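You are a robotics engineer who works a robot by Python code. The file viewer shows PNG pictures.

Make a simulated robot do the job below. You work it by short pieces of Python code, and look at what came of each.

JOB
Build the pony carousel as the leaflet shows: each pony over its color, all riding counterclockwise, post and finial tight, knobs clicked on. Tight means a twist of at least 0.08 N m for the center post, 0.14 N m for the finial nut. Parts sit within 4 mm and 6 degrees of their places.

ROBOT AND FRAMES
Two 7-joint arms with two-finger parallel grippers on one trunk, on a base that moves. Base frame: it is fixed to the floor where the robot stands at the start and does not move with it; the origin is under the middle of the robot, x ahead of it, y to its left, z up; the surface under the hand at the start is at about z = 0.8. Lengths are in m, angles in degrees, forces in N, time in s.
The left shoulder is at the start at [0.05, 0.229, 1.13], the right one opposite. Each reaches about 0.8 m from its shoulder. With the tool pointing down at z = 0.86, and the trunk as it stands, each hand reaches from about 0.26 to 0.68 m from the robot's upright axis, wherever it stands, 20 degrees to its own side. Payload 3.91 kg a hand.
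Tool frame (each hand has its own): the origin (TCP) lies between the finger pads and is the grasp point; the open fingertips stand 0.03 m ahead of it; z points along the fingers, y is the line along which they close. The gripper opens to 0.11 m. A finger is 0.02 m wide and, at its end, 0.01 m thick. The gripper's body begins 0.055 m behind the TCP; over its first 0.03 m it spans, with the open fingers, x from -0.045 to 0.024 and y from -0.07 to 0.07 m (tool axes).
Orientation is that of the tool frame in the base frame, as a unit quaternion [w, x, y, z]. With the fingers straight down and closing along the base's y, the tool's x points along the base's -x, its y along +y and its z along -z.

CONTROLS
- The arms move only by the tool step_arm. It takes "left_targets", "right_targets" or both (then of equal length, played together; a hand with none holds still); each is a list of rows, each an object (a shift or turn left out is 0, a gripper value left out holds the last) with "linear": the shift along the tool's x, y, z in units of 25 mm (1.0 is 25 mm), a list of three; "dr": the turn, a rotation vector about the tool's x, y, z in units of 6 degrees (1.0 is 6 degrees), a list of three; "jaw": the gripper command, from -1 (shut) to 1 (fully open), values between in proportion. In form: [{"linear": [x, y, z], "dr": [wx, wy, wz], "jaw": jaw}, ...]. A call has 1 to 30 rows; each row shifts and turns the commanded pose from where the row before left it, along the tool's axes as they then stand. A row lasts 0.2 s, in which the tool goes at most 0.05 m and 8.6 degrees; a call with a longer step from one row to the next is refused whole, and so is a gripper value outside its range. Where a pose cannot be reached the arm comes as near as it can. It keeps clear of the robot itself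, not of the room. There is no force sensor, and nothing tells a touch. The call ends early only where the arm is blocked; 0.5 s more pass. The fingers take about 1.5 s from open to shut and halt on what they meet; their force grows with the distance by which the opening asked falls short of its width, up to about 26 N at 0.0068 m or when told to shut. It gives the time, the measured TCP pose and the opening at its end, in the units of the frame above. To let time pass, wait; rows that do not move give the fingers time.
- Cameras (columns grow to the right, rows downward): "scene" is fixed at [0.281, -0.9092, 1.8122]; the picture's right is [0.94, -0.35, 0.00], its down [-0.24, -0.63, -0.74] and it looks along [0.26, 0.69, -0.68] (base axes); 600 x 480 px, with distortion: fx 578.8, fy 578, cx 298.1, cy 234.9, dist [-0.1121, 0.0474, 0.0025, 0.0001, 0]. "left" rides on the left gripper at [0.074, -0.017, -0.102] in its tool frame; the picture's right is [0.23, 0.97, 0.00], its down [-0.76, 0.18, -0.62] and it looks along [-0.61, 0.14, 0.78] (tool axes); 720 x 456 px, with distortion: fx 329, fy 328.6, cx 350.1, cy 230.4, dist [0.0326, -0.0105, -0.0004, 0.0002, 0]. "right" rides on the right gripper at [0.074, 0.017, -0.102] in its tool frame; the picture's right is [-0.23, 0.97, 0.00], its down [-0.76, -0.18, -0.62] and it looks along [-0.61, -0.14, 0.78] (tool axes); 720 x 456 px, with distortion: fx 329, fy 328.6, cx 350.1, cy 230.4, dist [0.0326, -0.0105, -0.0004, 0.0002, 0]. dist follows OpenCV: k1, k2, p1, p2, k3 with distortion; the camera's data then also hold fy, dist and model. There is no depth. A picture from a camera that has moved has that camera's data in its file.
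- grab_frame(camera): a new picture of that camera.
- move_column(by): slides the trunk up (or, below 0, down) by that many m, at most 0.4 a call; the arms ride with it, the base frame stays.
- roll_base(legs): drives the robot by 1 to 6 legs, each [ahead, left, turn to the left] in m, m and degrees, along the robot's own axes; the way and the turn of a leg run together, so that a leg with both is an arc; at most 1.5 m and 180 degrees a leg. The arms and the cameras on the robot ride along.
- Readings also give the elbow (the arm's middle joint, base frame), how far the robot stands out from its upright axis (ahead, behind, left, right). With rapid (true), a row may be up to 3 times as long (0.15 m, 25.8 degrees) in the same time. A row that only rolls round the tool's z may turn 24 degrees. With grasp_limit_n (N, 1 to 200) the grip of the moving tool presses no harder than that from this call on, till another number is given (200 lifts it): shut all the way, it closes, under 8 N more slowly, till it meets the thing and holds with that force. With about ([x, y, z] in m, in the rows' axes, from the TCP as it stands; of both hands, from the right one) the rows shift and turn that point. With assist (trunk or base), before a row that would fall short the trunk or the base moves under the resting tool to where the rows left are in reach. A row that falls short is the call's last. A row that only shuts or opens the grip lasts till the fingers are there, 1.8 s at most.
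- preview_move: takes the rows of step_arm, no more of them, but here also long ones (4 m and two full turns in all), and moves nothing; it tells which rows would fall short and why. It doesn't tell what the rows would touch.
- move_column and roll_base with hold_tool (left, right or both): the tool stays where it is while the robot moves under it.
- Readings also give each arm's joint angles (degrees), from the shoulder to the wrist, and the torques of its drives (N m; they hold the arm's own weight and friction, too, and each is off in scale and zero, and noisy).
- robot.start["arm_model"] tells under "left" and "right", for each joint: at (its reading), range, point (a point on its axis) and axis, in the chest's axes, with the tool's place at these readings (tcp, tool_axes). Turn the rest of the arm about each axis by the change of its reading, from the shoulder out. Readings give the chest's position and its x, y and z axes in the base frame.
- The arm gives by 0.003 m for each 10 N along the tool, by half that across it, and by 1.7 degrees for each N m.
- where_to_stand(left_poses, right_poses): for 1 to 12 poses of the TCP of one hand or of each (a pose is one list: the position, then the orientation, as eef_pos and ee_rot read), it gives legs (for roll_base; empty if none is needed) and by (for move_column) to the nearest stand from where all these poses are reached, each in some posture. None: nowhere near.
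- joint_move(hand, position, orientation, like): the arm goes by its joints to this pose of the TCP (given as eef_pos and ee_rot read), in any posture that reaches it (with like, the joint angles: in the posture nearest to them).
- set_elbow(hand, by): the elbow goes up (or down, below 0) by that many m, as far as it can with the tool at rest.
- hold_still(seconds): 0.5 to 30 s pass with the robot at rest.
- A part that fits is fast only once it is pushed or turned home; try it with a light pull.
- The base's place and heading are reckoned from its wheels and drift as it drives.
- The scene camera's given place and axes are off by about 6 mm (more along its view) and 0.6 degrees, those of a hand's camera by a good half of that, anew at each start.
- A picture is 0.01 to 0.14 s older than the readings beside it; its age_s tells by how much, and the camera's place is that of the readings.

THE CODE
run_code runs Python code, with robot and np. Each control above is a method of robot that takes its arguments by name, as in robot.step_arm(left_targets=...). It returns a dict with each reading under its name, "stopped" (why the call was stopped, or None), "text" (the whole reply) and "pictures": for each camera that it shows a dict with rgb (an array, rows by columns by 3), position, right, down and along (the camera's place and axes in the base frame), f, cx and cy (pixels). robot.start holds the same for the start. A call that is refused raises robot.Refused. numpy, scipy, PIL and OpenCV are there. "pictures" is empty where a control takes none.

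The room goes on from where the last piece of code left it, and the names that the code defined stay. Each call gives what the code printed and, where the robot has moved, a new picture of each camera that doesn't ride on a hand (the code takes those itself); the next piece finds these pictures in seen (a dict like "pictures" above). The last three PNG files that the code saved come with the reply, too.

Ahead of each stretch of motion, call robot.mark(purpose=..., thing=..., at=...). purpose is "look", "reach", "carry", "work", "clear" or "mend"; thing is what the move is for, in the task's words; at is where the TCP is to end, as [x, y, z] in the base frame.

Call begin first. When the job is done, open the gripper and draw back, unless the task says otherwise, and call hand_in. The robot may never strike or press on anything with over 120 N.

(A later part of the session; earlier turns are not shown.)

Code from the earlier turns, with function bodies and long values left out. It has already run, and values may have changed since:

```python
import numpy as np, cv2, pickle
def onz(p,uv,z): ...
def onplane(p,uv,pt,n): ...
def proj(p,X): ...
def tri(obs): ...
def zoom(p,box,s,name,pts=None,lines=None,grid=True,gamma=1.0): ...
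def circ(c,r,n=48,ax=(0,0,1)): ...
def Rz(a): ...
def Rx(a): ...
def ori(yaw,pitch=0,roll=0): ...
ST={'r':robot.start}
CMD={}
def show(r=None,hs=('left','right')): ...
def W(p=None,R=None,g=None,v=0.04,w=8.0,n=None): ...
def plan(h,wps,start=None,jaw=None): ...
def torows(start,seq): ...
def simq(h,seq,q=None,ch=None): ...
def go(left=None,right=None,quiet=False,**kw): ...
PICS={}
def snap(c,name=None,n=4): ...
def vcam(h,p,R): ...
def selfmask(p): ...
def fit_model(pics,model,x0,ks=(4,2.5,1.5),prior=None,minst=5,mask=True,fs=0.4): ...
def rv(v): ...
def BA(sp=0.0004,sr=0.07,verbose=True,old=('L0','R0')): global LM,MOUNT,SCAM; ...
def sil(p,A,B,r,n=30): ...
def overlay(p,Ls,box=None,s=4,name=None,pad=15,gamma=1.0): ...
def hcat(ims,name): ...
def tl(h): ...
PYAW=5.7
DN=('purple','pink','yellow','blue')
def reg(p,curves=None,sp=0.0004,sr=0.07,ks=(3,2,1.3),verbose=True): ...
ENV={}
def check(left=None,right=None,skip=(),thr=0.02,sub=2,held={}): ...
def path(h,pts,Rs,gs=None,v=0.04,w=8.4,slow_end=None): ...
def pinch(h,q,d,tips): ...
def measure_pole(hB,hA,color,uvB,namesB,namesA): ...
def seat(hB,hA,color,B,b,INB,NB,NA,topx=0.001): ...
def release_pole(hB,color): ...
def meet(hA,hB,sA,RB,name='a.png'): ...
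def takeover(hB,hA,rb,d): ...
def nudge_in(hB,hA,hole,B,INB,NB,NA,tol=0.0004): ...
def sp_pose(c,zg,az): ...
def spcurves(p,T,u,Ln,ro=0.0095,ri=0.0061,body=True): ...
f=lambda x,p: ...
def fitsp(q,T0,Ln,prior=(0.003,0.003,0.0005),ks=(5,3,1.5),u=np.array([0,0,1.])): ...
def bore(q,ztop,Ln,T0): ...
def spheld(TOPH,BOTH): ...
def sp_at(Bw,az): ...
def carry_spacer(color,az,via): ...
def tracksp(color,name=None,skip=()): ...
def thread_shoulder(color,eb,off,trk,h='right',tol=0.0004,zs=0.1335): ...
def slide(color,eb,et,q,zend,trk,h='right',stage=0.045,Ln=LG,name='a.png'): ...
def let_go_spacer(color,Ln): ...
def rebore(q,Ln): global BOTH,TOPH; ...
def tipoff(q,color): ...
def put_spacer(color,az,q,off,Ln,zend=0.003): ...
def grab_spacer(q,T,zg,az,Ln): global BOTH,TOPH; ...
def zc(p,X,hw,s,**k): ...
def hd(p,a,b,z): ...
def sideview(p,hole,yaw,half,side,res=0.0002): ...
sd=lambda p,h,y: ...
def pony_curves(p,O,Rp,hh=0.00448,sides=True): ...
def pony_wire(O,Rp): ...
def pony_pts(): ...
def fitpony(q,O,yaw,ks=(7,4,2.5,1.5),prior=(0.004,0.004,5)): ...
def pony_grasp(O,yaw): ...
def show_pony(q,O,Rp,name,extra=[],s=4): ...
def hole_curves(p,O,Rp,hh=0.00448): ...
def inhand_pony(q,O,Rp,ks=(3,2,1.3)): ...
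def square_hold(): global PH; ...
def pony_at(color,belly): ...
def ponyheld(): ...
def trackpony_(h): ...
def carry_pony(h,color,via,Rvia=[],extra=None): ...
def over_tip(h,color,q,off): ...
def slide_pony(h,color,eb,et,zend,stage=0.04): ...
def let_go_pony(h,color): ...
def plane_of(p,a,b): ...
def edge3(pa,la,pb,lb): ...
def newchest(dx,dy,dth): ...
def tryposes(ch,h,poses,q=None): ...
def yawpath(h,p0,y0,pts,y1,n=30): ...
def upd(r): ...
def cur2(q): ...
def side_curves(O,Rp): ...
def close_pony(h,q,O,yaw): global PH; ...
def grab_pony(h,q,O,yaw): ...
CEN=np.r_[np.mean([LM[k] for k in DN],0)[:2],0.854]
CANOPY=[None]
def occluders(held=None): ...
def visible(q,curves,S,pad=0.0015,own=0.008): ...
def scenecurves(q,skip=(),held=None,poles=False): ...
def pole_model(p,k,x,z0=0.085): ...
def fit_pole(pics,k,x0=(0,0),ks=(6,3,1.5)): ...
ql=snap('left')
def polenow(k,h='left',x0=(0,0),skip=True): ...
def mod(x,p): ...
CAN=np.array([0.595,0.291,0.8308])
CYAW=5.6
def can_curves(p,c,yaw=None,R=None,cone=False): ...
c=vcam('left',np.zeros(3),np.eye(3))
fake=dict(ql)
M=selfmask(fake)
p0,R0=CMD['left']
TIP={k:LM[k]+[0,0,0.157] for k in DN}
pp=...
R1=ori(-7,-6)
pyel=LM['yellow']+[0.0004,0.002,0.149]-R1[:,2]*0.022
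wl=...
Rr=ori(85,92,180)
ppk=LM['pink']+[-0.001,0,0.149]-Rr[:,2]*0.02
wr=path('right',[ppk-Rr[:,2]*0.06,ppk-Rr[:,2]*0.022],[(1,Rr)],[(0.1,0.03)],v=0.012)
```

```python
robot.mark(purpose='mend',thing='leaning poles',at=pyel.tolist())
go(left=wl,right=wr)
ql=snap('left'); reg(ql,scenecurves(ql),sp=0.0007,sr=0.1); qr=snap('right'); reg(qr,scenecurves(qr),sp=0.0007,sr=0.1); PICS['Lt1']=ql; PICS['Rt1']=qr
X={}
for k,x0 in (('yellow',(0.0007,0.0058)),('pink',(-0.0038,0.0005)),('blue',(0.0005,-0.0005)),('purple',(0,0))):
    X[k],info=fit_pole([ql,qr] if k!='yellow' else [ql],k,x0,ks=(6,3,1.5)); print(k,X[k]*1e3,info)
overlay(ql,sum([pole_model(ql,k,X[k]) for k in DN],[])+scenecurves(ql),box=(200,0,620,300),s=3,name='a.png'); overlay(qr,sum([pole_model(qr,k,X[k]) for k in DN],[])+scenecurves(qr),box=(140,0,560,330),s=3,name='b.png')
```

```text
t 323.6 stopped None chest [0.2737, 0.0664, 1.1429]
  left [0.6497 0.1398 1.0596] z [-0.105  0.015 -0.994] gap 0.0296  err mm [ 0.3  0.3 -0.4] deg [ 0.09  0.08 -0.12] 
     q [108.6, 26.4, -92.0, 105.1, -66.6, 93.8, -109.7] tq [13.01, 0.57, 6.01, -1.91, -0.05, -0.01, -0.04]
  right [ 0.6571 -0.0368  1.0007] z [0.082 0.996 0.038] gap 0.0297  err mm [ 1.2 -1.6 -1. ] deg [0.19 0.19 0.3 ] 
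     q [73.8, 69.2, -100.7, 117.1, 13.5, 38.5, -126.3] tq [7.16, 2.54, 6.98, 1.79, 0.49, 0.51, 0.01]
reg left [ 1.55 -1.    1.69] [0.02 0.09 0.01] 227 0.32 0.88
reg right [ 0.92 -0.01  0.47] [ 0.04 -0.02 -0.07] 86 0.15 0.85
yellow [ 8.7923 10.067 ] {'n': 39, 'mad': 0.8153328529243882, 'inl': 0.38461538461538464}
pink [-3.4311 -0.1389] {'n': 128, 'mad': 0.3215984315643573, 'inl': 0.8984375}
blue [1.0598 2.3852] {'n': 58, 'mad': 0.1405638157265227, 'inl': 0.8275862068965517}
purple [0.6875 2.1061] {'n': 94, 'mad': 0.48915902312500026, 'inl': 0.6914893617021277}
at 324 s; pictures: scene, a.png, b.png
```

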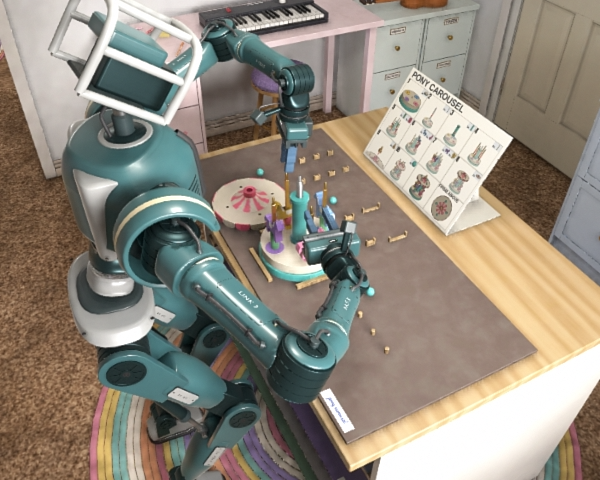

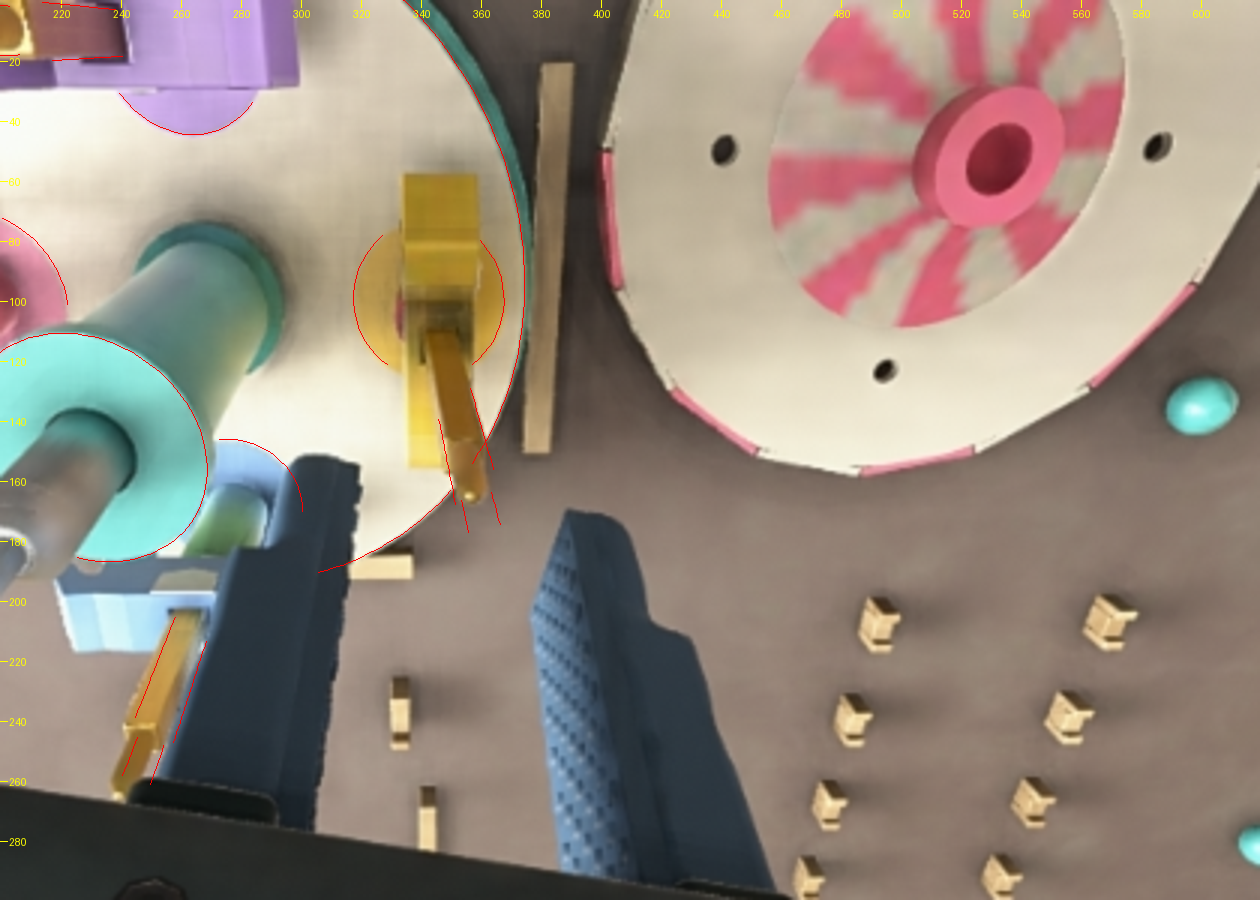

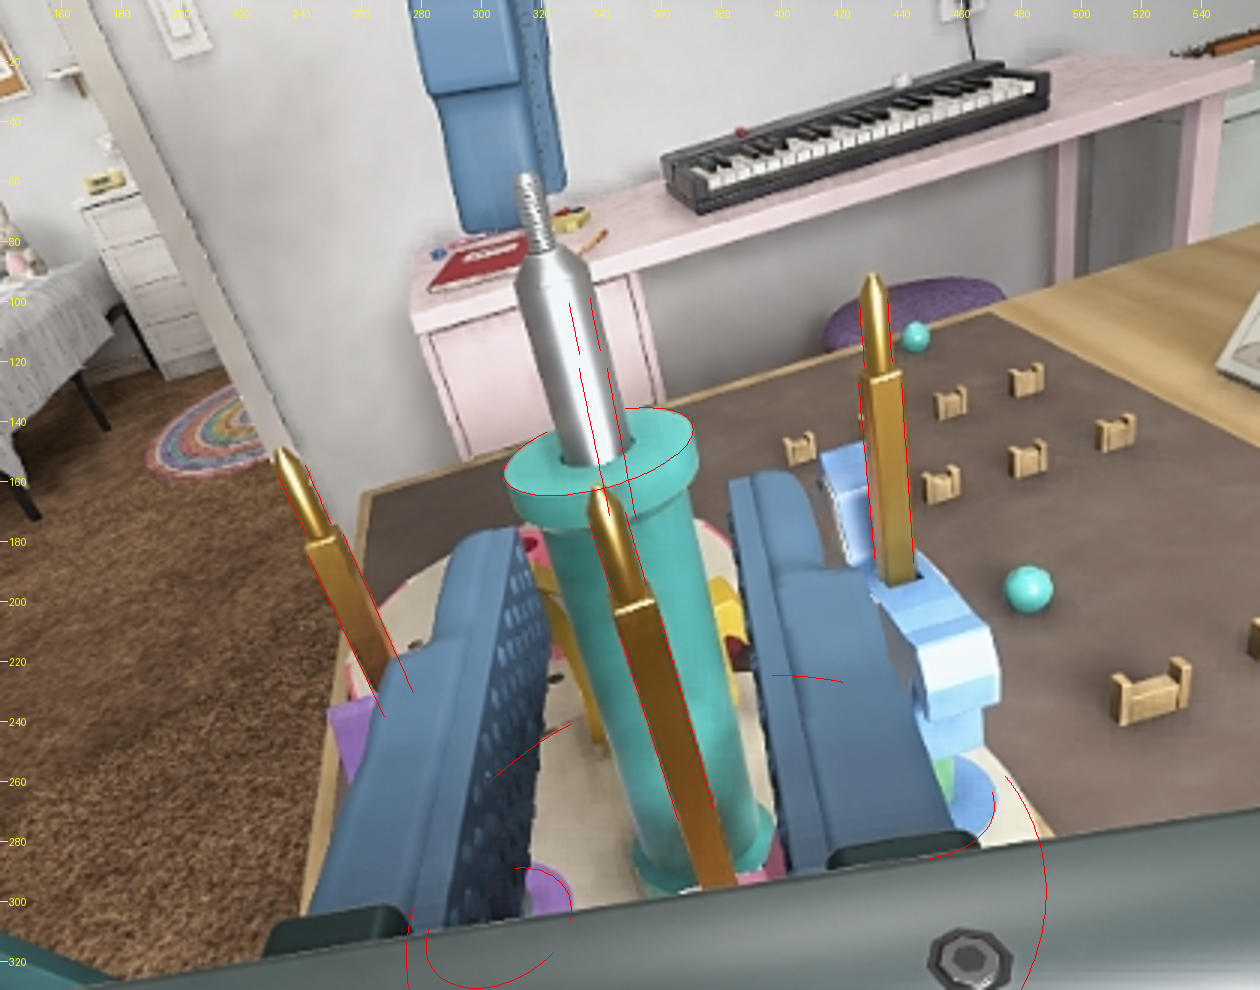

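```python
def tipwire(p,A):
    return sil(p,A-[0,0,0.022],A-[0,0,0.0055],0.003,8)+[circ(A,0.0009,12)]
ims=[]
for p,k,uv in ((ql,'yellow',(356,165)),(ql,'blue',(239,265)),(qr,'pink',(339,162)),(qr,'purple',(233,150)),(qr,'blue',(431,91))):
    ims.append(overlay(p,tipwire(p,TIP[k]),box=(uv[0]-18,uv[1]-25,uv[0]+18,uv[1]+25),s=9))
hcat(ims,'a.png')
print('yellow',(onz(ql,(356,165),1.011)-TIP['yellow'])*1e3,'blue',(onz(ql,(239,265),1.011)-TIP['blue'])*1e3)
print(tri([(ql,(239,265)),(qr,(431,91.5))])[0]-TIP['blue'])
for k,uv in (('pink',(339,162.5)),('purple',(233,150)),('blue',(431,91.5))): print(k,(onplane(qr,uv,TIP[k],np.array([0,1.,0]))-TIP[k])*1e3)
```

```text
yellow [-0.7019  5.3644 -0.0736] blue [-0.2503  0.2719  0.0096]
[ 0.0009 -0.0001 -0.0012]
pink [-3.5719 -0.     -1.783 ]
purple [ 0.8553 -0.     -1.6345]
blue [ 1.0094  0.     -1.1771]
at 324 s; pictures: a.png
```

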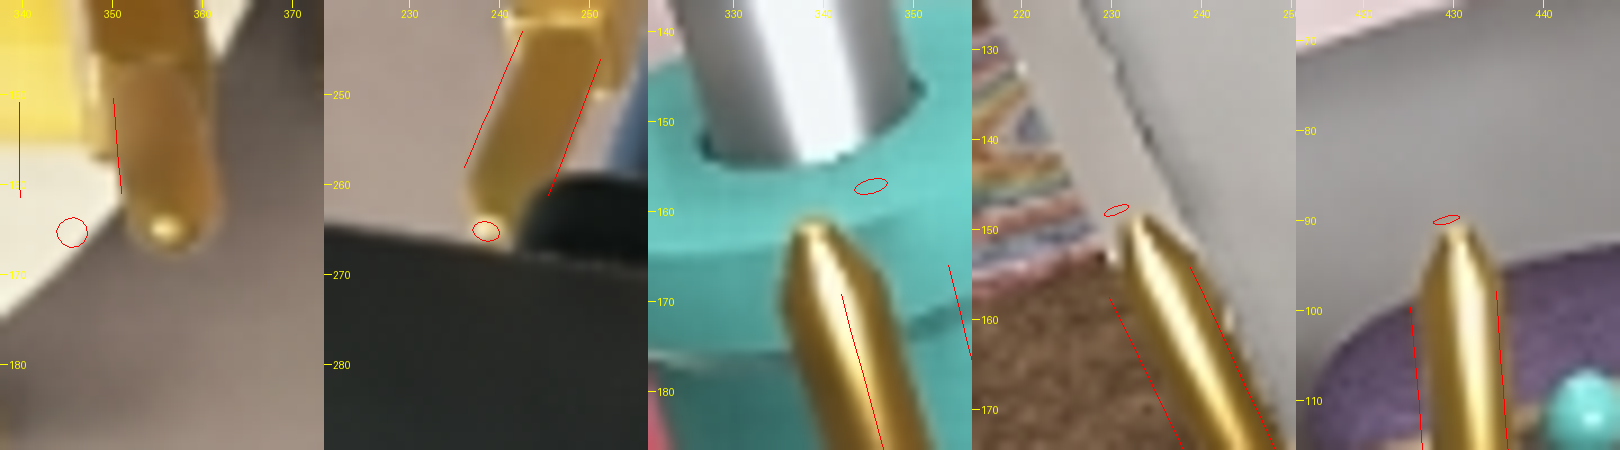

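```python
TIP={k:LM[k]+[0,0,0.1557] for k in DN}
CMD['left']=ql['T']; CMD['right']=qr['T']
R1=ori(-2,-6); pyel=LM['yellow']+[0.0003,0.0,0.148]-R1[:,2]*0.022
ppk=LM['pink']+[0.0005,0,0.148]-Rr[:,2]*0.02
wl=plan('left',[W(pyel,R1,g=0.026,v=0.009)]); wr=plan('right',[W(ppk,Rr,g=0.024,v=0.007)])
check(left=wl,right=wr)
go(left=wl,right=wr)
def both(verbose=False):
    ql=snap('left'); reg(ql,scenecurves(ql),sp=0.0007,sr=0.1,verbose=verbose); qr=snap('right'); reg(qr,scenecurves(qr),sp=0.0007,sr=0.1,verbose=verbose); return ql,qr
ql,qr=both(True)
for q,k in ((ql,'yellow'),(qr,'pink')):
    p,R=q['T']; print(k,'nominal tip in tool',(R.T@(LM[k]+[0,0,0.148]-p)*1e3).round(1))
hcat([overlay(ql,tipwire(ql,TIP['yellow']),box=(280,100,440,260),s=4),overlay(qr,tipwire(qr,TIP['pink']),box=(280,130,440,290),s=4)],'a.png')
```

```text
left rows 5 ik err 0.0001 q end [ 106.   27.  -95.  107.  -70.   89. -104.] min margin [62. 50. 52. 37. 94. 22. 63.]
right rows 5 ik err 0.0001 q end [  73.   66.  -99.  118.   15.   34. -129.] min margin [ 97.  79.  47.  26. 149.  78.  43.]
  close: {'r:pole_pink': (0.0056, 2, 'f-t'), 'l:pole_yellow': (0.0067, 2, 'f-t'), 'l:column': (0.019, 4, 'f-t')}
t 325.0 stopped None chest [0.2719, 0.068, 1.1432]
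  left [0.6505 0.1375 1.0222] z [-0.098  0.004 -0.995] gap 0.0261  err mm [-0.9 -0.2 -1.8] deg [-0.   -0.38 -0.07] 
     q [106.0, 26.6, -95.8, 107.4, -70.4, 88.7, -104.1] tq [13.58, 0.36, 6.07, -0.99, 0.12, 0.07, 0.09]
  right [ 0.657  -0.0145  1.0014] z [0.092 0.995 0.036] gap 0.0239  err mm [-2.4 -1.2 -0.1] deg [ 0.07  0.2  -0.27] 
     q [73.6, 65.8, -101.0, 118.0, 16.7, 34.2, -129.6] tq [7.64, 2.2, 6.87, 1.39, 0.48, 0.62, 0.03]
reg left [ 1.23 -0.62  2.19] [0.09 0.18 0.03] 221 0.3 0.83
reg right [ 1.03 -0.28  0.05] [ 0.02 -0.02 -0.07] 54 0.17 0.98
yellow nominal tip in tool [ 0.2  0.3 22.5]
pink nominal tip in tool [-0.3  0.2 21.2]
at 325 s; pictures: scene, a.png
```

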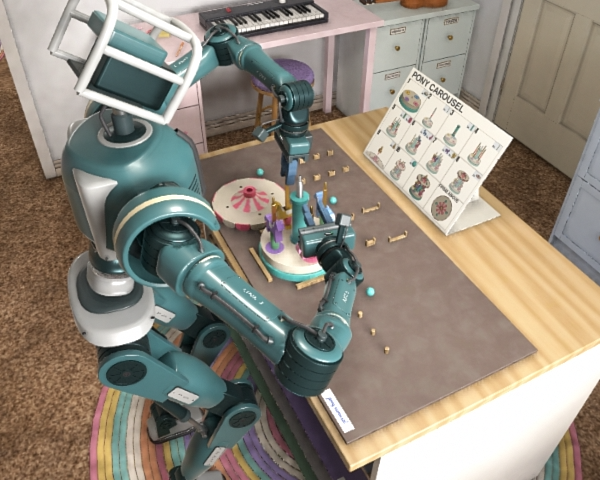

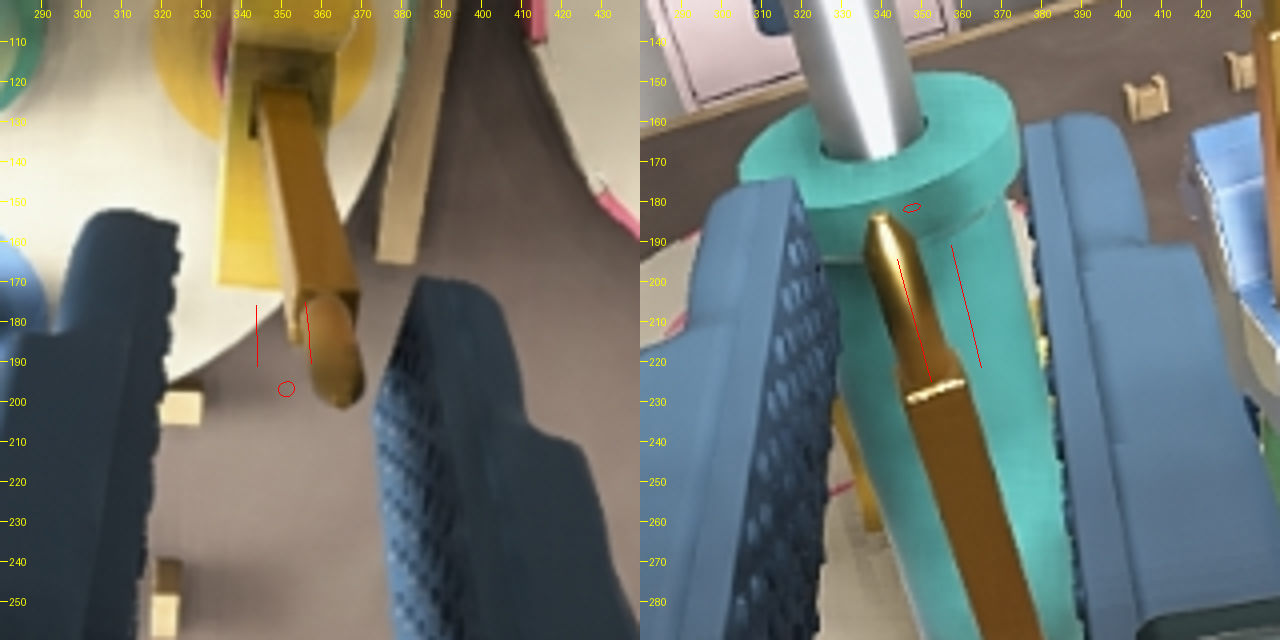

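```python
go(left=[W(g=0.016),W(g=0.0105),W(g=0.006)],right=[W(g=0.016),W(g=0.0105),W(g=0.006)],grasp_limit_n=6,quiet=True); print(ST['r']['left_finger_gap'],ST['r']['right_finger_gap'])
a,b=both(); im1=hcat([overlay(a,tipwire(a,TIP['yellow']),box=(310,140,410,240),s=4),overlay(b,tipwire(b,TIP['pink']),box=(300,150,400,250),s=4)],'b.png')
go(left=[W(g=0.026)],right=[W(g=0.026)],quiet=True,grasp_limit_n=200)
ql,qr=both()
hcat([overlay(ql,tipwire(ql,TIP['yellow']),box=(320,160,380,220),s=8),overlay(qr,tipwire(qr,TIP['pink']),box=(320,165,380,235),s=8)],'a.png')
```

```text
0.0059 0.0068
at 328 s; pictures: scene, b.png, a.png
```

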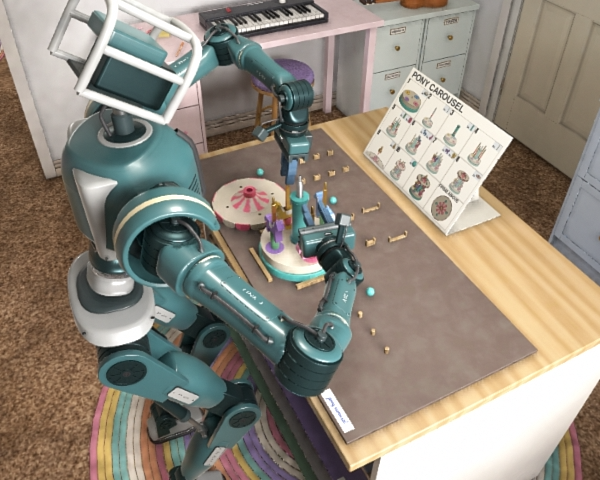

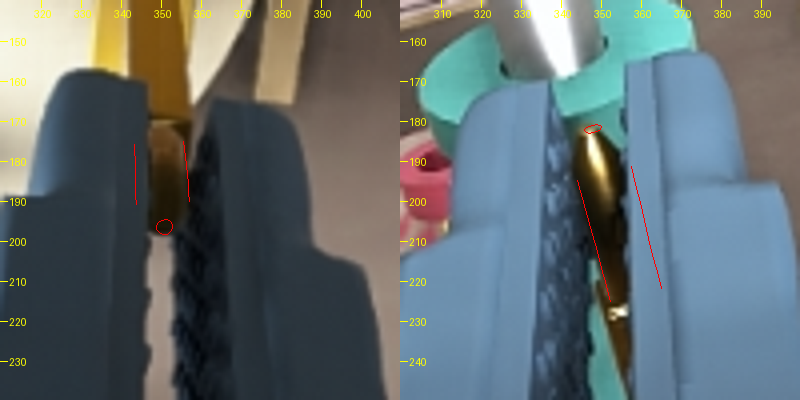

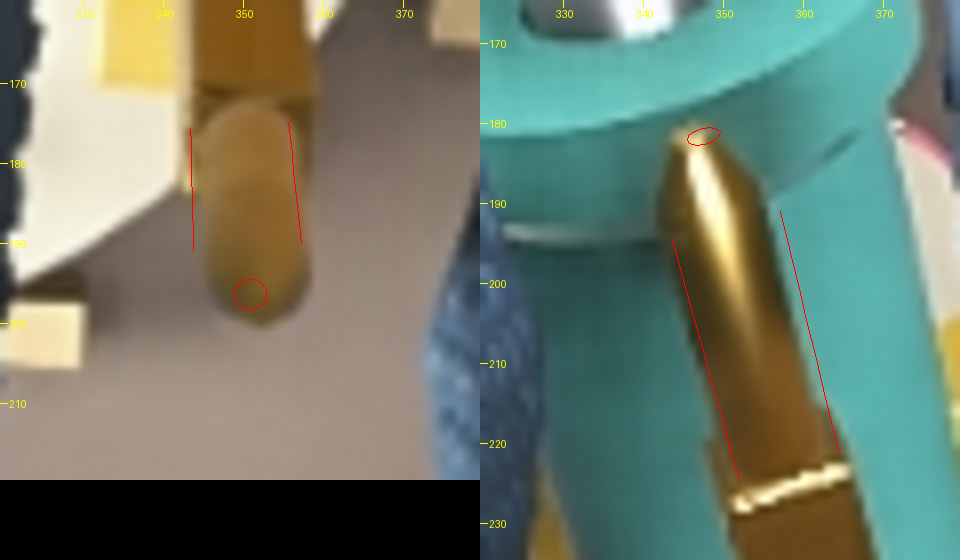

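```python
TOFF={'yellow':np.array([0.0007,0.0005]),'pink':np.array([-0.0006,0.0]),'blue':np.array([0.0008,-0.0002]),'purple':np.array([0.0006,0.0004])}
p=PICS['Lt1']; x,info=fit_model([p],lambda x,p:can_curves(p,CAN+[x[0],x[1],0],x[2],cone=True),[0,0,CYAW],ks=(4,2.5,1.5),prior=[0.003,0.003,2]); print(x,info)
tl('left'); tl('right'); p0,R0=CMD['left']; pr0,Rr0=CMD['right']
Rc_=ori(CYAW-26,0); pgc=CAN+[0,0,0.022+0.03]
wl=path('left',[p0+[0.002,0.001,0.028],[0.635,0.19,1.05],[0.60,0.275,0.99],pgc+[0,0,0.045]],[(1,R0),(4,Rc_)],[(2,0.06)],v=0.03)
wr=path('right',[pr0-Rr0[:,2]*0.035,[0.66,-0.115,1.025]],[(1,Rr0),(2,ori(88,90,180))],[(1,0.05)],v=0.016)
print(check(left=wl,right=wr))
full=wl+plan('left',[W(pgc),W(pgc+[0,0,0.2]),W(np.r_[CEN[:2],1.13]),W(np.r_[CEN[:2],1.046])],start=wl[-1][:2]); qs,es=simq('left',full); print(qs[::3].round(),es.max()); print(robot.preview_move(left_targets=torows(CMD['left'],full))['text'])
```

```text
[-0.0004 -0.001   5.6514] {'n': 190, 'mad': 0.15202689075294018, 'inl': 0.9157894736842105}
left rows 9 ik err 0.0000 q end [  97.   61. -103.  133.  -93.   82. -130.] min margin [61. 50. 44. 11. 71. 22. 42.]
right rows 9 ik err 0.0000 q end [  82.   79. -104.  112.    5.   54. -114.] min margin [ 88.  68.  43.  26. 149.  61.  43.]
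  close: {'r:pole_pink': (0.0058, 0, 'f+t'), 'l:pole_yellow': (0.0062, 0, 'f-t')}
True
[[ 109.   27.  -94.  106.  -67.   92. -105.]
 [ 109.   43.  -94.  120.  -70.   92. -114.]
 [ 103.   58.  -98.  131.  -81.   88. -125.]
 [  94.   60. -105.  132.  -96.   80. -130.]
 [ 101.   61. -100.  133.  -86.   86. -131.]
 [ 115.   59.  -90.  127.  -67.   99. -132.]
 [ 116.   36.  -89.  114.  -64.   96. -122.]
 [ 117.   14.  -89.   94.  -63.   96. -120.]
 [ 110.   15.  -95.  101.  -71.   87. -117.]] 1.977519844817854e-05
every row is in reach
at 328 s; pictures: scene
```

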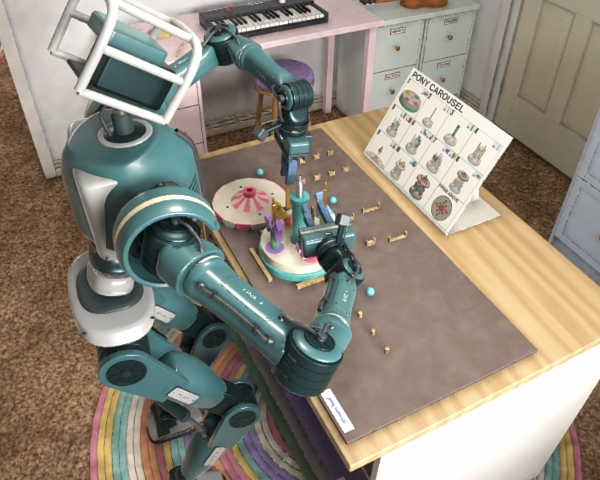

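```python
robot.mark(purpose='reach',thing='canopy',at=pgc.tolist())
go(left=wl,right=wr)
def fitcan(q,c,yaw,ks=(5,3,1.5)):
    x,info=fit_model([q],lambda x,p:can_curves(p,c+[x[0],x[1],0],x[2],cone=True),[0,0,yaw],ks=ks,prior=[0.004,0.004,2]); print('canopy',(c+[x[0],x[1],0]).round(4),round(x[2],2),info); return c+[x[0],x[1],0],x[2]
q=snap('left'); c,yw=fitcan(q,CAN,CYAW); overlay(q,can_curves(q,c,yw,cone=True),box=(180,0,540,280),s=3,name='a.png')
qr=snap('right','Robs2'); reg(qr,scenecurves(qr),sp=0.0007,sr=0.1); overlay(qr,sum([tipwire(qr,TIP[k]+np.r_[TOFF[k],0]) for k in DN],[]),box=(220,40,460,220),s=5,name='b.png')
```

```text
t 330.2 stopped None chest [0.2719, 0.0681, 1.1434]
  left [0.5959 0.2917 0.9248] z [-0.004  0.001 -1.   ] gap 0.0599  err mm [ 0.9  0.7 -3. ] deg [ 0.04  0.23 -0.11] 
     q [96.5, 60.9, -103.8, 132.8, -93.0, 82.1, -130.2] tq [9.32, -0.51, 4.76, 0.51, -0.06, -0.02, 0.02]
  right [ 0.6584 -0.1129  1.0252] z [ 0.036  0.999 -0.008] gap 0.0498  err mm [-1.6  2.1  0.2] deg [-0.45  0.24 -0.06] 
     q [80.1, 79.0, -101.5, 112.7, 4.0, 53.1, -113.2] tq [5.1, 1.43, 7.5, -0.13, 0.78, 0.34, 0.01]
canopy [0.5953 0.291  0.8308] 5.4 {'n': 198, 'mad': 0.2505837753696056, 'inl': 0.8383838383838383}
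reg right [ 0.55 -0.6   1.04] [-0.02 -0.03 -0.03] 144 0.32 0.71
at 330 s; pictures: scene, a.png, b.png
```

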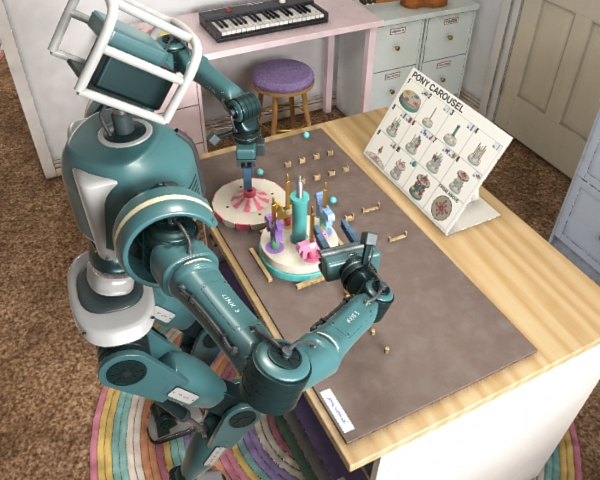

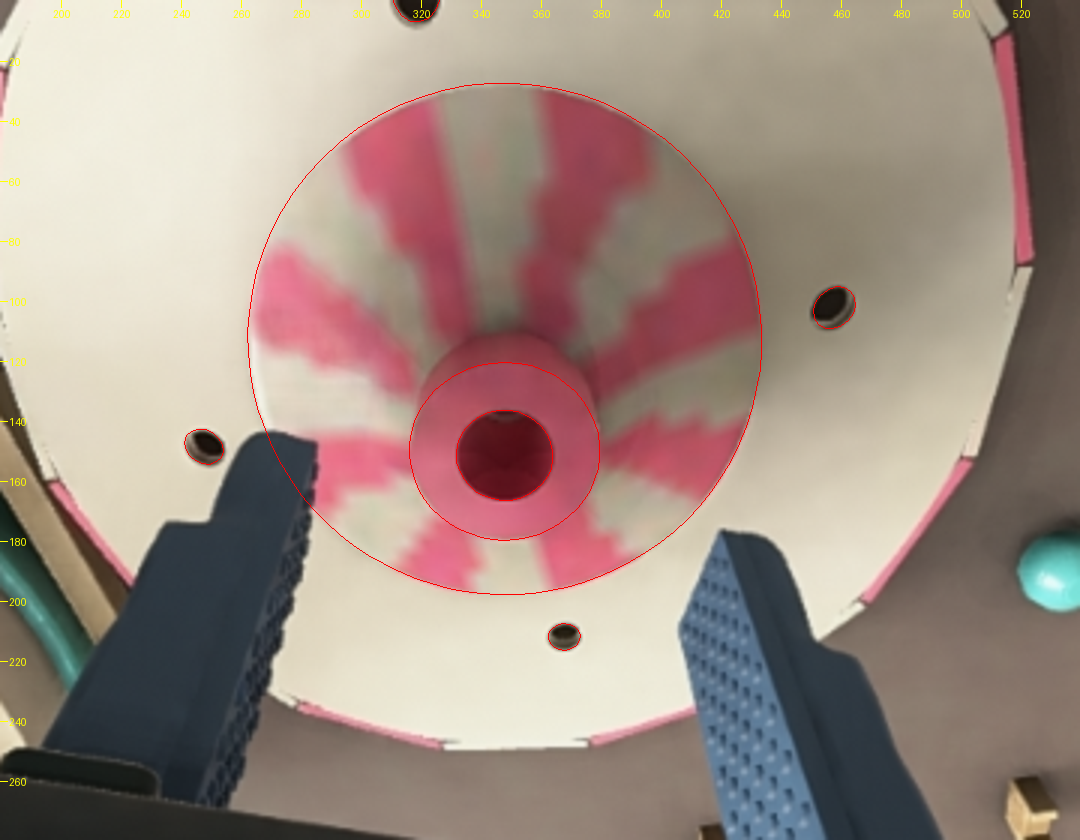

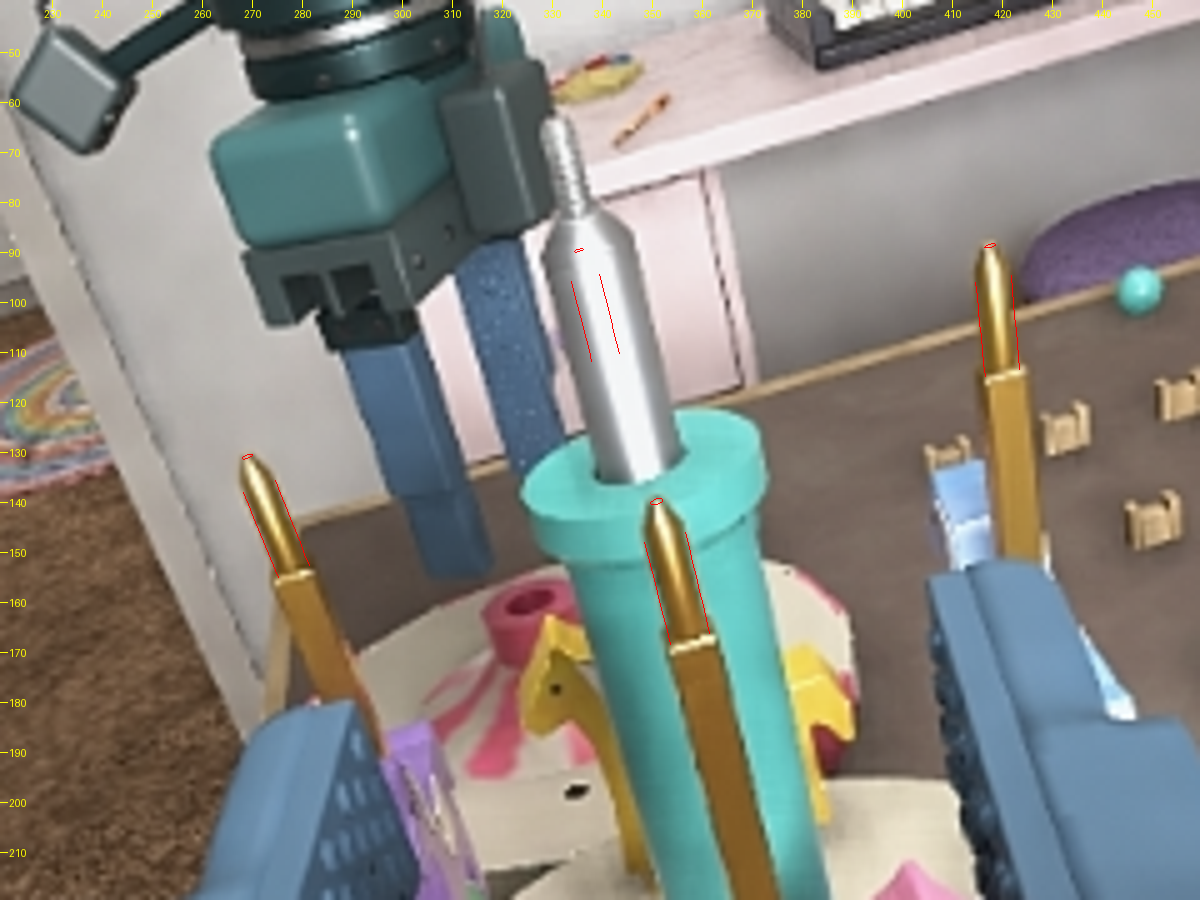

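```python
def fitcan3(q,c,yaw,ks=(4,2.5,1.5)):
    x,info=fit_model([q],lambda x,p:can_curves(p,c+x[:3],x[3],cone=True),[0,0,0,yaw],ks=ks,prior=[0.004,0.004,0.003,2]); print('canopy',(c+x[:3]).round(4),round(x[3],2),info); return c+x[:3],x[3]
c,yw=fitcan3(q,c,yw); CMD['left']=q['T']; Rc_=ori(yw-26,0)
go(left=[W(c+[0,0,0.066],Rc_,g=0.048,v=0.015),W(c+[0,0,0.0545],v=0.007)],quiet=True)
q=snap('left'); c,yw=fitcan3(q,c,yw); p,R=q['T']; print('disc centre in tool mm',(R.T@(c-p)*1e3).round(2)); overlay(q,can_curves(q,c,yw,cone=True),box=(180,0,540,280),s=3,name='a.png'); show(hs=['left'])
```

```text
canopy [0.5956 0.2909 0.83  ] 5.47 {'n': 197, 'mad': 0.16605753933203402, 'inl': 0.9086294416243654}
canopy [0.5941 0.2902 0.8307] 5.46 {'n': 188, 'mad': 0.1786547409361428, 'inl': 0.9202127659574468}
disc centre in tool mm [ 0.84  0.8  54.33]
t 331.4 stopped None chest [0.2719, 0.068, 1.1433]
  left [0.5942 0.2885 0.8846] z [ 0.006 -0.001 -1.   ] gap 0.0478  err mm [-1.4 -2.4  0.1] deg [-0.06 -0.34  0.14] 
     q [90.9, 59.8, -106.7, 131.7, -100.7, 77.7, -129.0] tq [9.58, -0.53, 4.8, 0.63, -0.09, -0.04, 0.02]
at 331 s; pictures: scene, a.png
```

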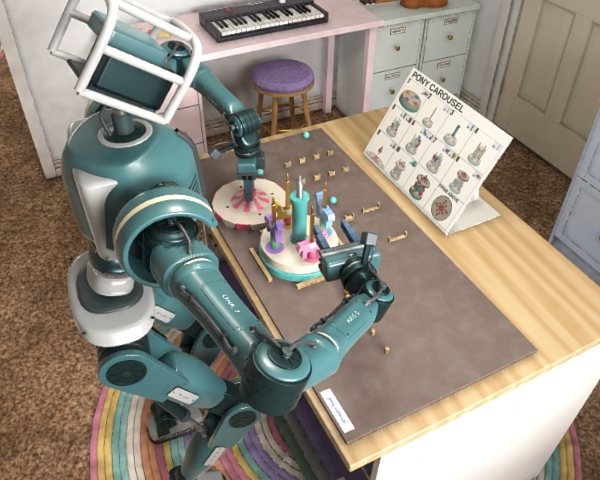

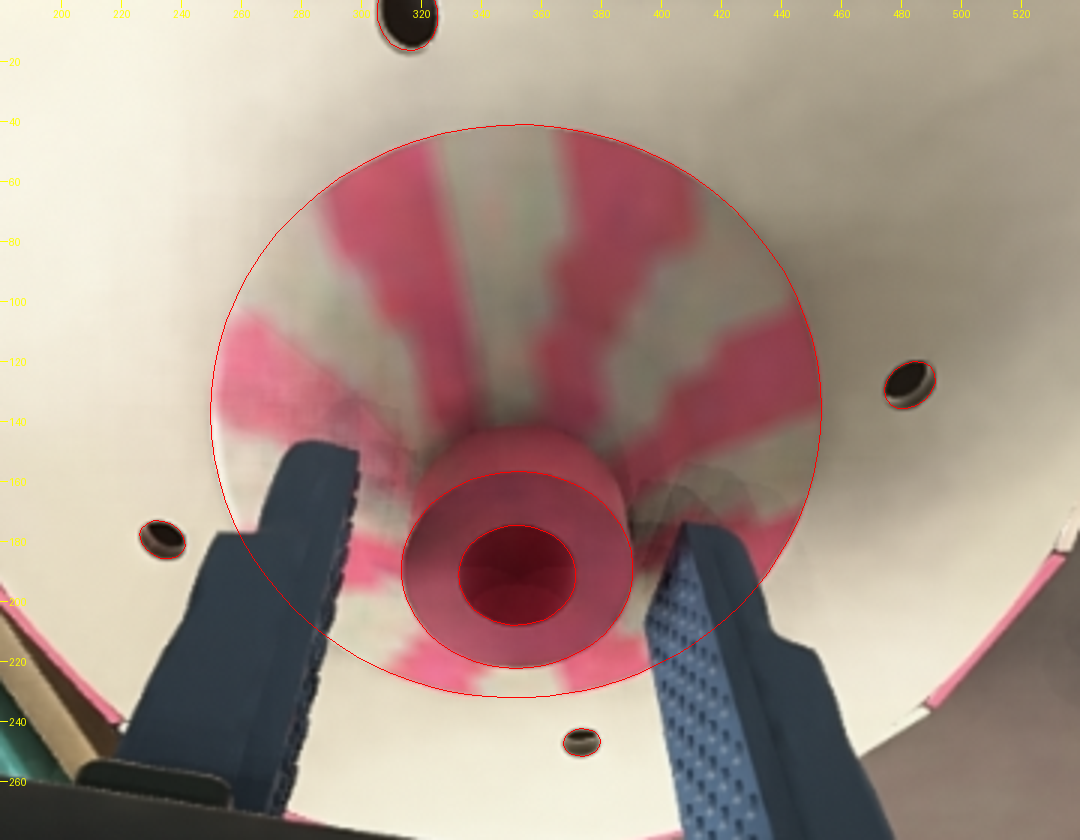

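```python
CMD['left']=q['T']
go(left=[W(p+R@np.array([0.0006,0.0006,0.0018]),Rc_,g=0.039)],quiet=True); r=go(left=[W(g=0.0)],quiet=True); print('gap',r['left_finger_gap'])
def inhand_can(q,CH,ks=(3,2,1.3),prior=(0.002,0.002,0.002,1.5,1.5,1.5)):
    p,R=q['T']; c=p+R@CH[0]; A=R@CH[1]
    x,info=fit_model([q],lambda x,pp:can_curves(pp,c+x[:3],R=rv(np.radians(x[3:]))@A,cone=True),np.zeros(6),ks=ks,prior=list(prior))
    c=c+x[:3]; A=rv(np.radians(x[3:]))@A; print('in hand: shift',(x[:3]*1e3).round(2),'turn',x[3:].round(2),info); return R.T@(c-p),R.T@A
q=snap('left'); p,R=q['T']; CMD['left']=q['T']; CH=(R.T@(c-p),R.T@Rz(yw)); CH=inhand_can(q,CH); print(CH[0]*1e3,CH[1].T.round(4)); CH0=CH
overlay(q,can_curves(q,p+R@CH[0],R=R@CH[1],cone=True),box=(180,0,540,280),s=3,name='a.png')
def canheld():
    P=np.concatenate([circ([0,0,z],r,40) for z,r in ((0,0.103),(-0.024,0.103),(-0.005,0.09),(-0.005,0.075),(-0.005,0.06),(-0.005,0.045),(-0.005,0.03),(-0.005,0.015))]); return CH[0]+P@CH[1].T
def can_at(c,yaw=None):
    A=Rz(PYAW if yaw is None else yaw); R=A@CH[1].T; return np.array(c)-R@CH[0],R
for k in ('canopy','canopyhub','canopycone'): ENV.pop(k,None)
POST=np.array([0.6551,0.0726,1.045])
pt,Rt=can_at(np.r_[POST[:2],1.062]); p0=CMD['left'][0].copy()
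wl=path('left',[p0+[0,0.004,0.04],p0+[0.002,0.006,0.15],p0+[0.012,-0.01,0.235],[0.635,0.17,1.142],pt+[0,0.006,0.018],pt],[(3,Rt)],v=0.03)
print(pt,check(left=wl,held={'left':canheld()},skip=('mat',),lim=0.004)); print(robot.preview_move(left_targets=torows(CMD['left'],wl))['text'])
```

```text
gap 0.0296
in hand: shift [-0.38 -1.1  -0.5 ] turn [-0.04 -0.01  1.85] {'n': 162, 'mad': 0.16529999410414822, 'inl': 0.9012345679012346}
[-0.7619 -0.1977 52.5263] [[-0.8832  0.469  -0.004 ]
 [ 0.469   0.8832  0.0025]
 [ 0.0047  0.0003 -1.    ]]
left rows 16 ik err 0.0000 q end [ 116.   15.  -90.   96.  -64.   94. -122.] min margin [51. 38. 43. 11. 69. 13. 38.]
  close: {'l:rail1': (0.0098, 0, 'held'), 'l:post': (0.0124, 15, 'held')}
[0.6547 0.073  1.1145] True
every row is in reach
at 333 s; pictures: scene, a.png
```

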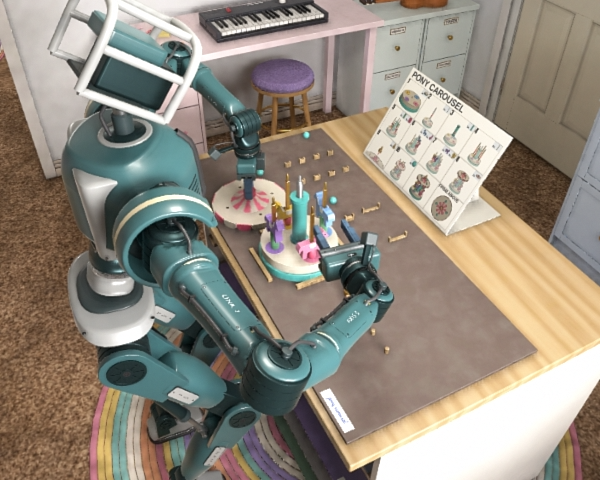

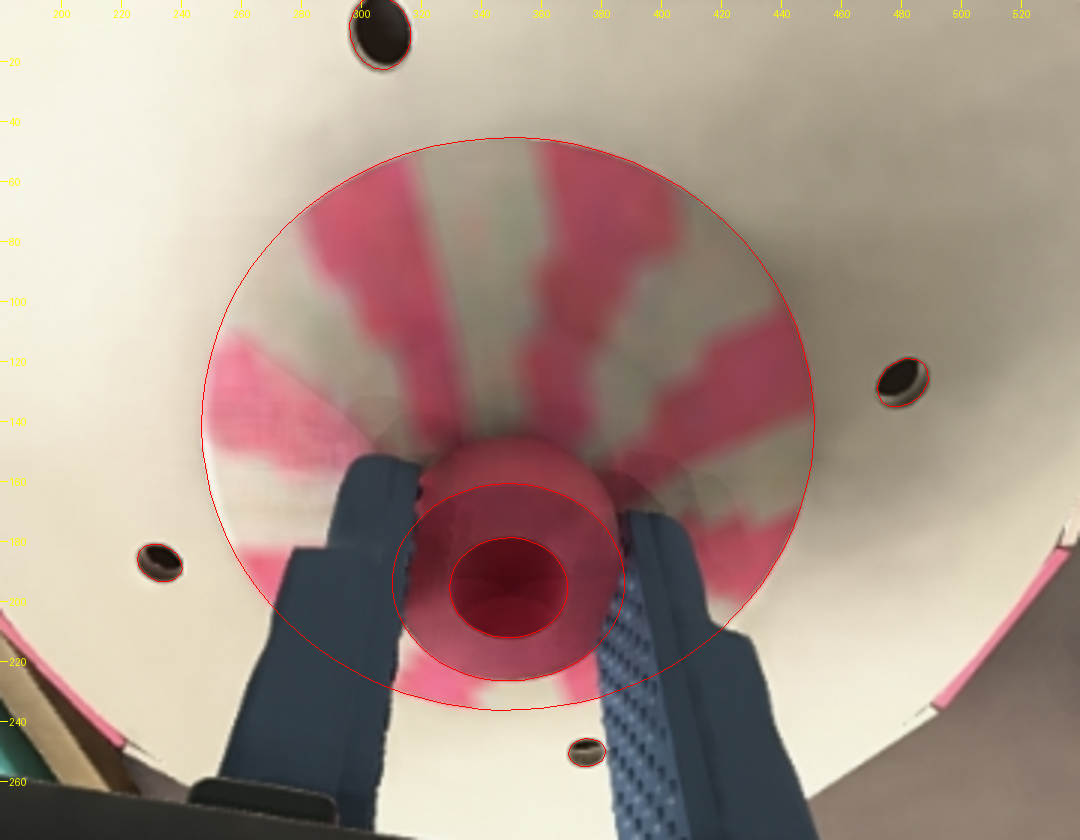

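```python
robot.mark(purpose='carry',thing='canopy',at=can_at(np.r_[POST[:2],0.994])[0].tolist())
go(left=wl)
q=snap('left'); CH=inhand_can(q,CH); print(CH[0]*1e3,CH[1].T.round(4)); p,R=q['T']; c=p+R@CH[0]; A=R@CH[1]; print('canopy',c,A[:,2],np.degrees(np.arctan2(A[1,0],A[0,0])))
overlay(q,can_curves(q,c,R=A,cone=True),box=(0,0,720,300),s=2,name='a.png')
qr=snap('right'); CANOPY[0]=c; reg(qr,scenecurves(qr),sp=0.0007,sr=0.1); overlay(qr,can_curves(qr,c,R=A,cone=True)+[circ(c,0.1,60,A[:,2])],box=(160,0,520,260),s=4,name='b.png')
```

```text
t 336.3 stopped None chest [0.2734, 0.0679, 1.1426]
  left [0.6555 0.0713 1.1151] z [-0.003 -0.004 -1.   ] gap 0.0293  err mm [ 0.8 -1.7  0.6] deg [-0.32 -0.08  0.14] 
     q [116.3, 14.6, -90.3, 95.7, -63.8, 93.4, -122.2] tq [14.22, 2.01, 6.72, -2.18, -0.04, 0.03, 0.01]
in hand: shift [ 0.02  0.04 -0.07] turn [-0.12  0.06  1.84] {'n': 167, 'mad': 0.13789540531043273, 'inl': 0.9221556886227545}
[-0.7618 -0.155  52.6004] [[-0.8677  0.4971 -0.0028]
 [ 0.4971  0.8677  0.0046]
 [ 0.0047  0.0025 -1.    ]]
canopy [0.6556 0.0709 1.0635] [-0.0001  0.0084  1.    ] 7.228650882967465
reg right [ 0.6  -0.7   0.64] [-0.08 -0.   -0.02] 148 0.49 0.66
at 336 s; pictures: scene, a.png, b.png
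```

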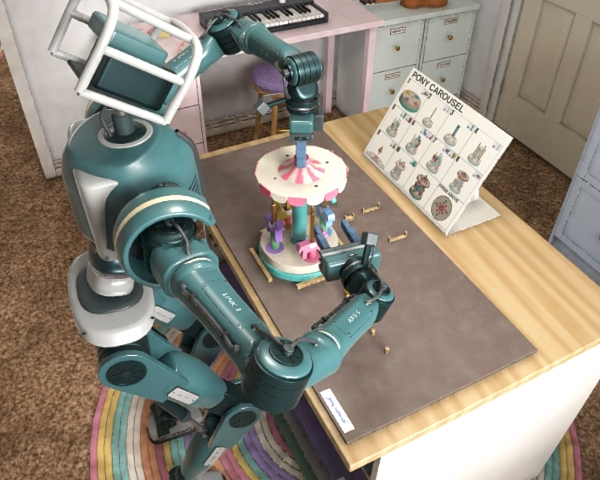

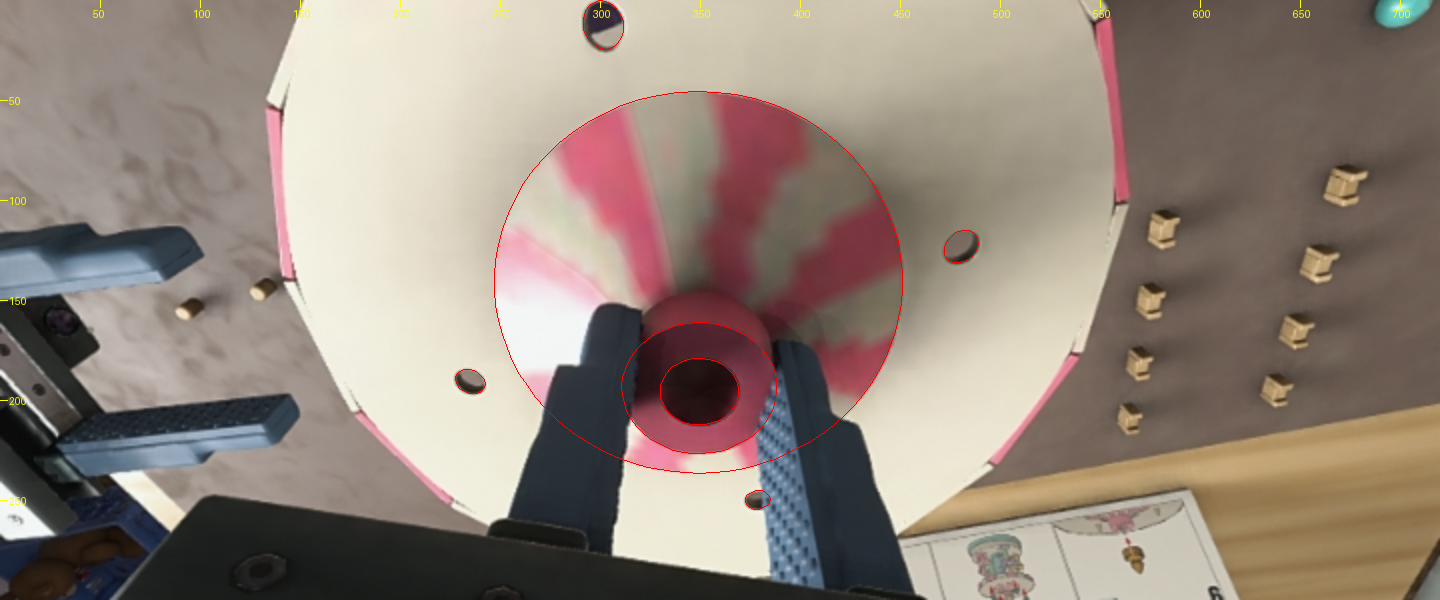

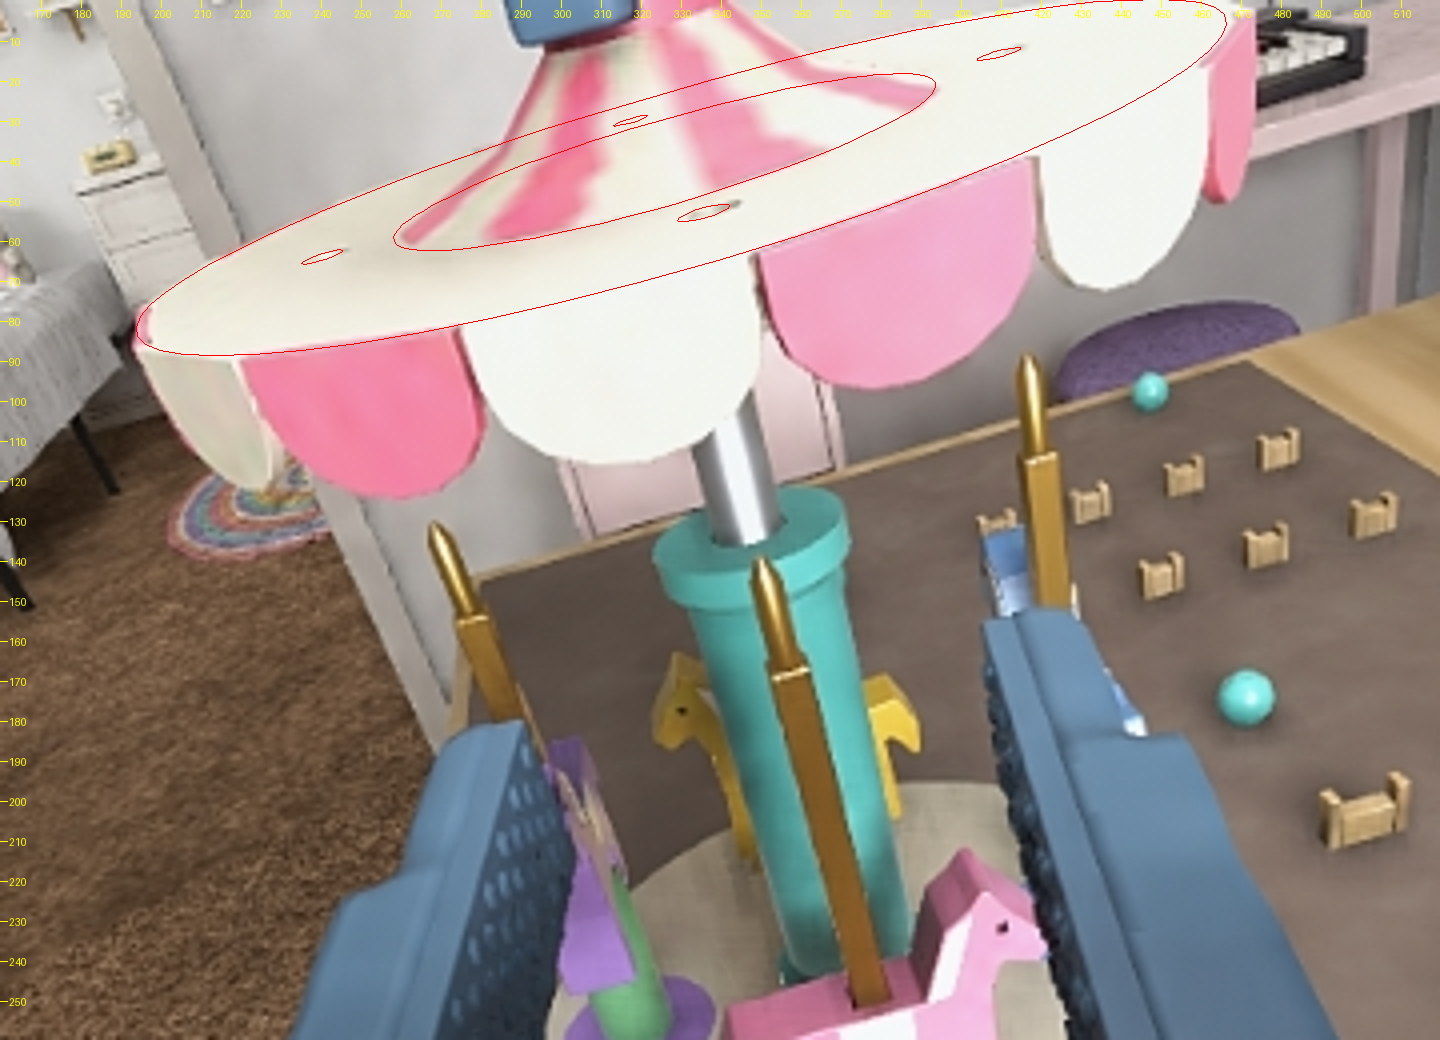

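```python
PICS['Lc1']=q; PICS['Rc1']=qr
# polygon rim in the canopy frame, from the left picture
for uv in [(134,54),(143,140),(178,205),(226,252),(496,232),(538,176),(557,101),(546,11)]:
    X=A.T@(onplane(q,uv,c,A[:,2])-c); print(round(np.hypot(*X[:2]),4),round(np.degrees(np.arctan2(X[1],X[0])),1),round(np.degrees(np.arctan2(X[1],X[0]))%22.5,1))
hcat([zoom(qr,(180,0,330,130),6,None),zoom(qr,(330,0,480,130),6,None)],'a.png')
zoom(q,(110,0,250,270),4,'b.png')
```

```text
0.1024 -134.6 0.4
0.1022 -112.3 0.2
0.1014 -90.3 22.2
0.102 -67.2 0.3
0.1022 44.9 22.4
0.1018 67.7 0.2
0.1 90.2 0.2
0.1001 112.6 0.1
at 336 s; pictures: a.png, b.png
```

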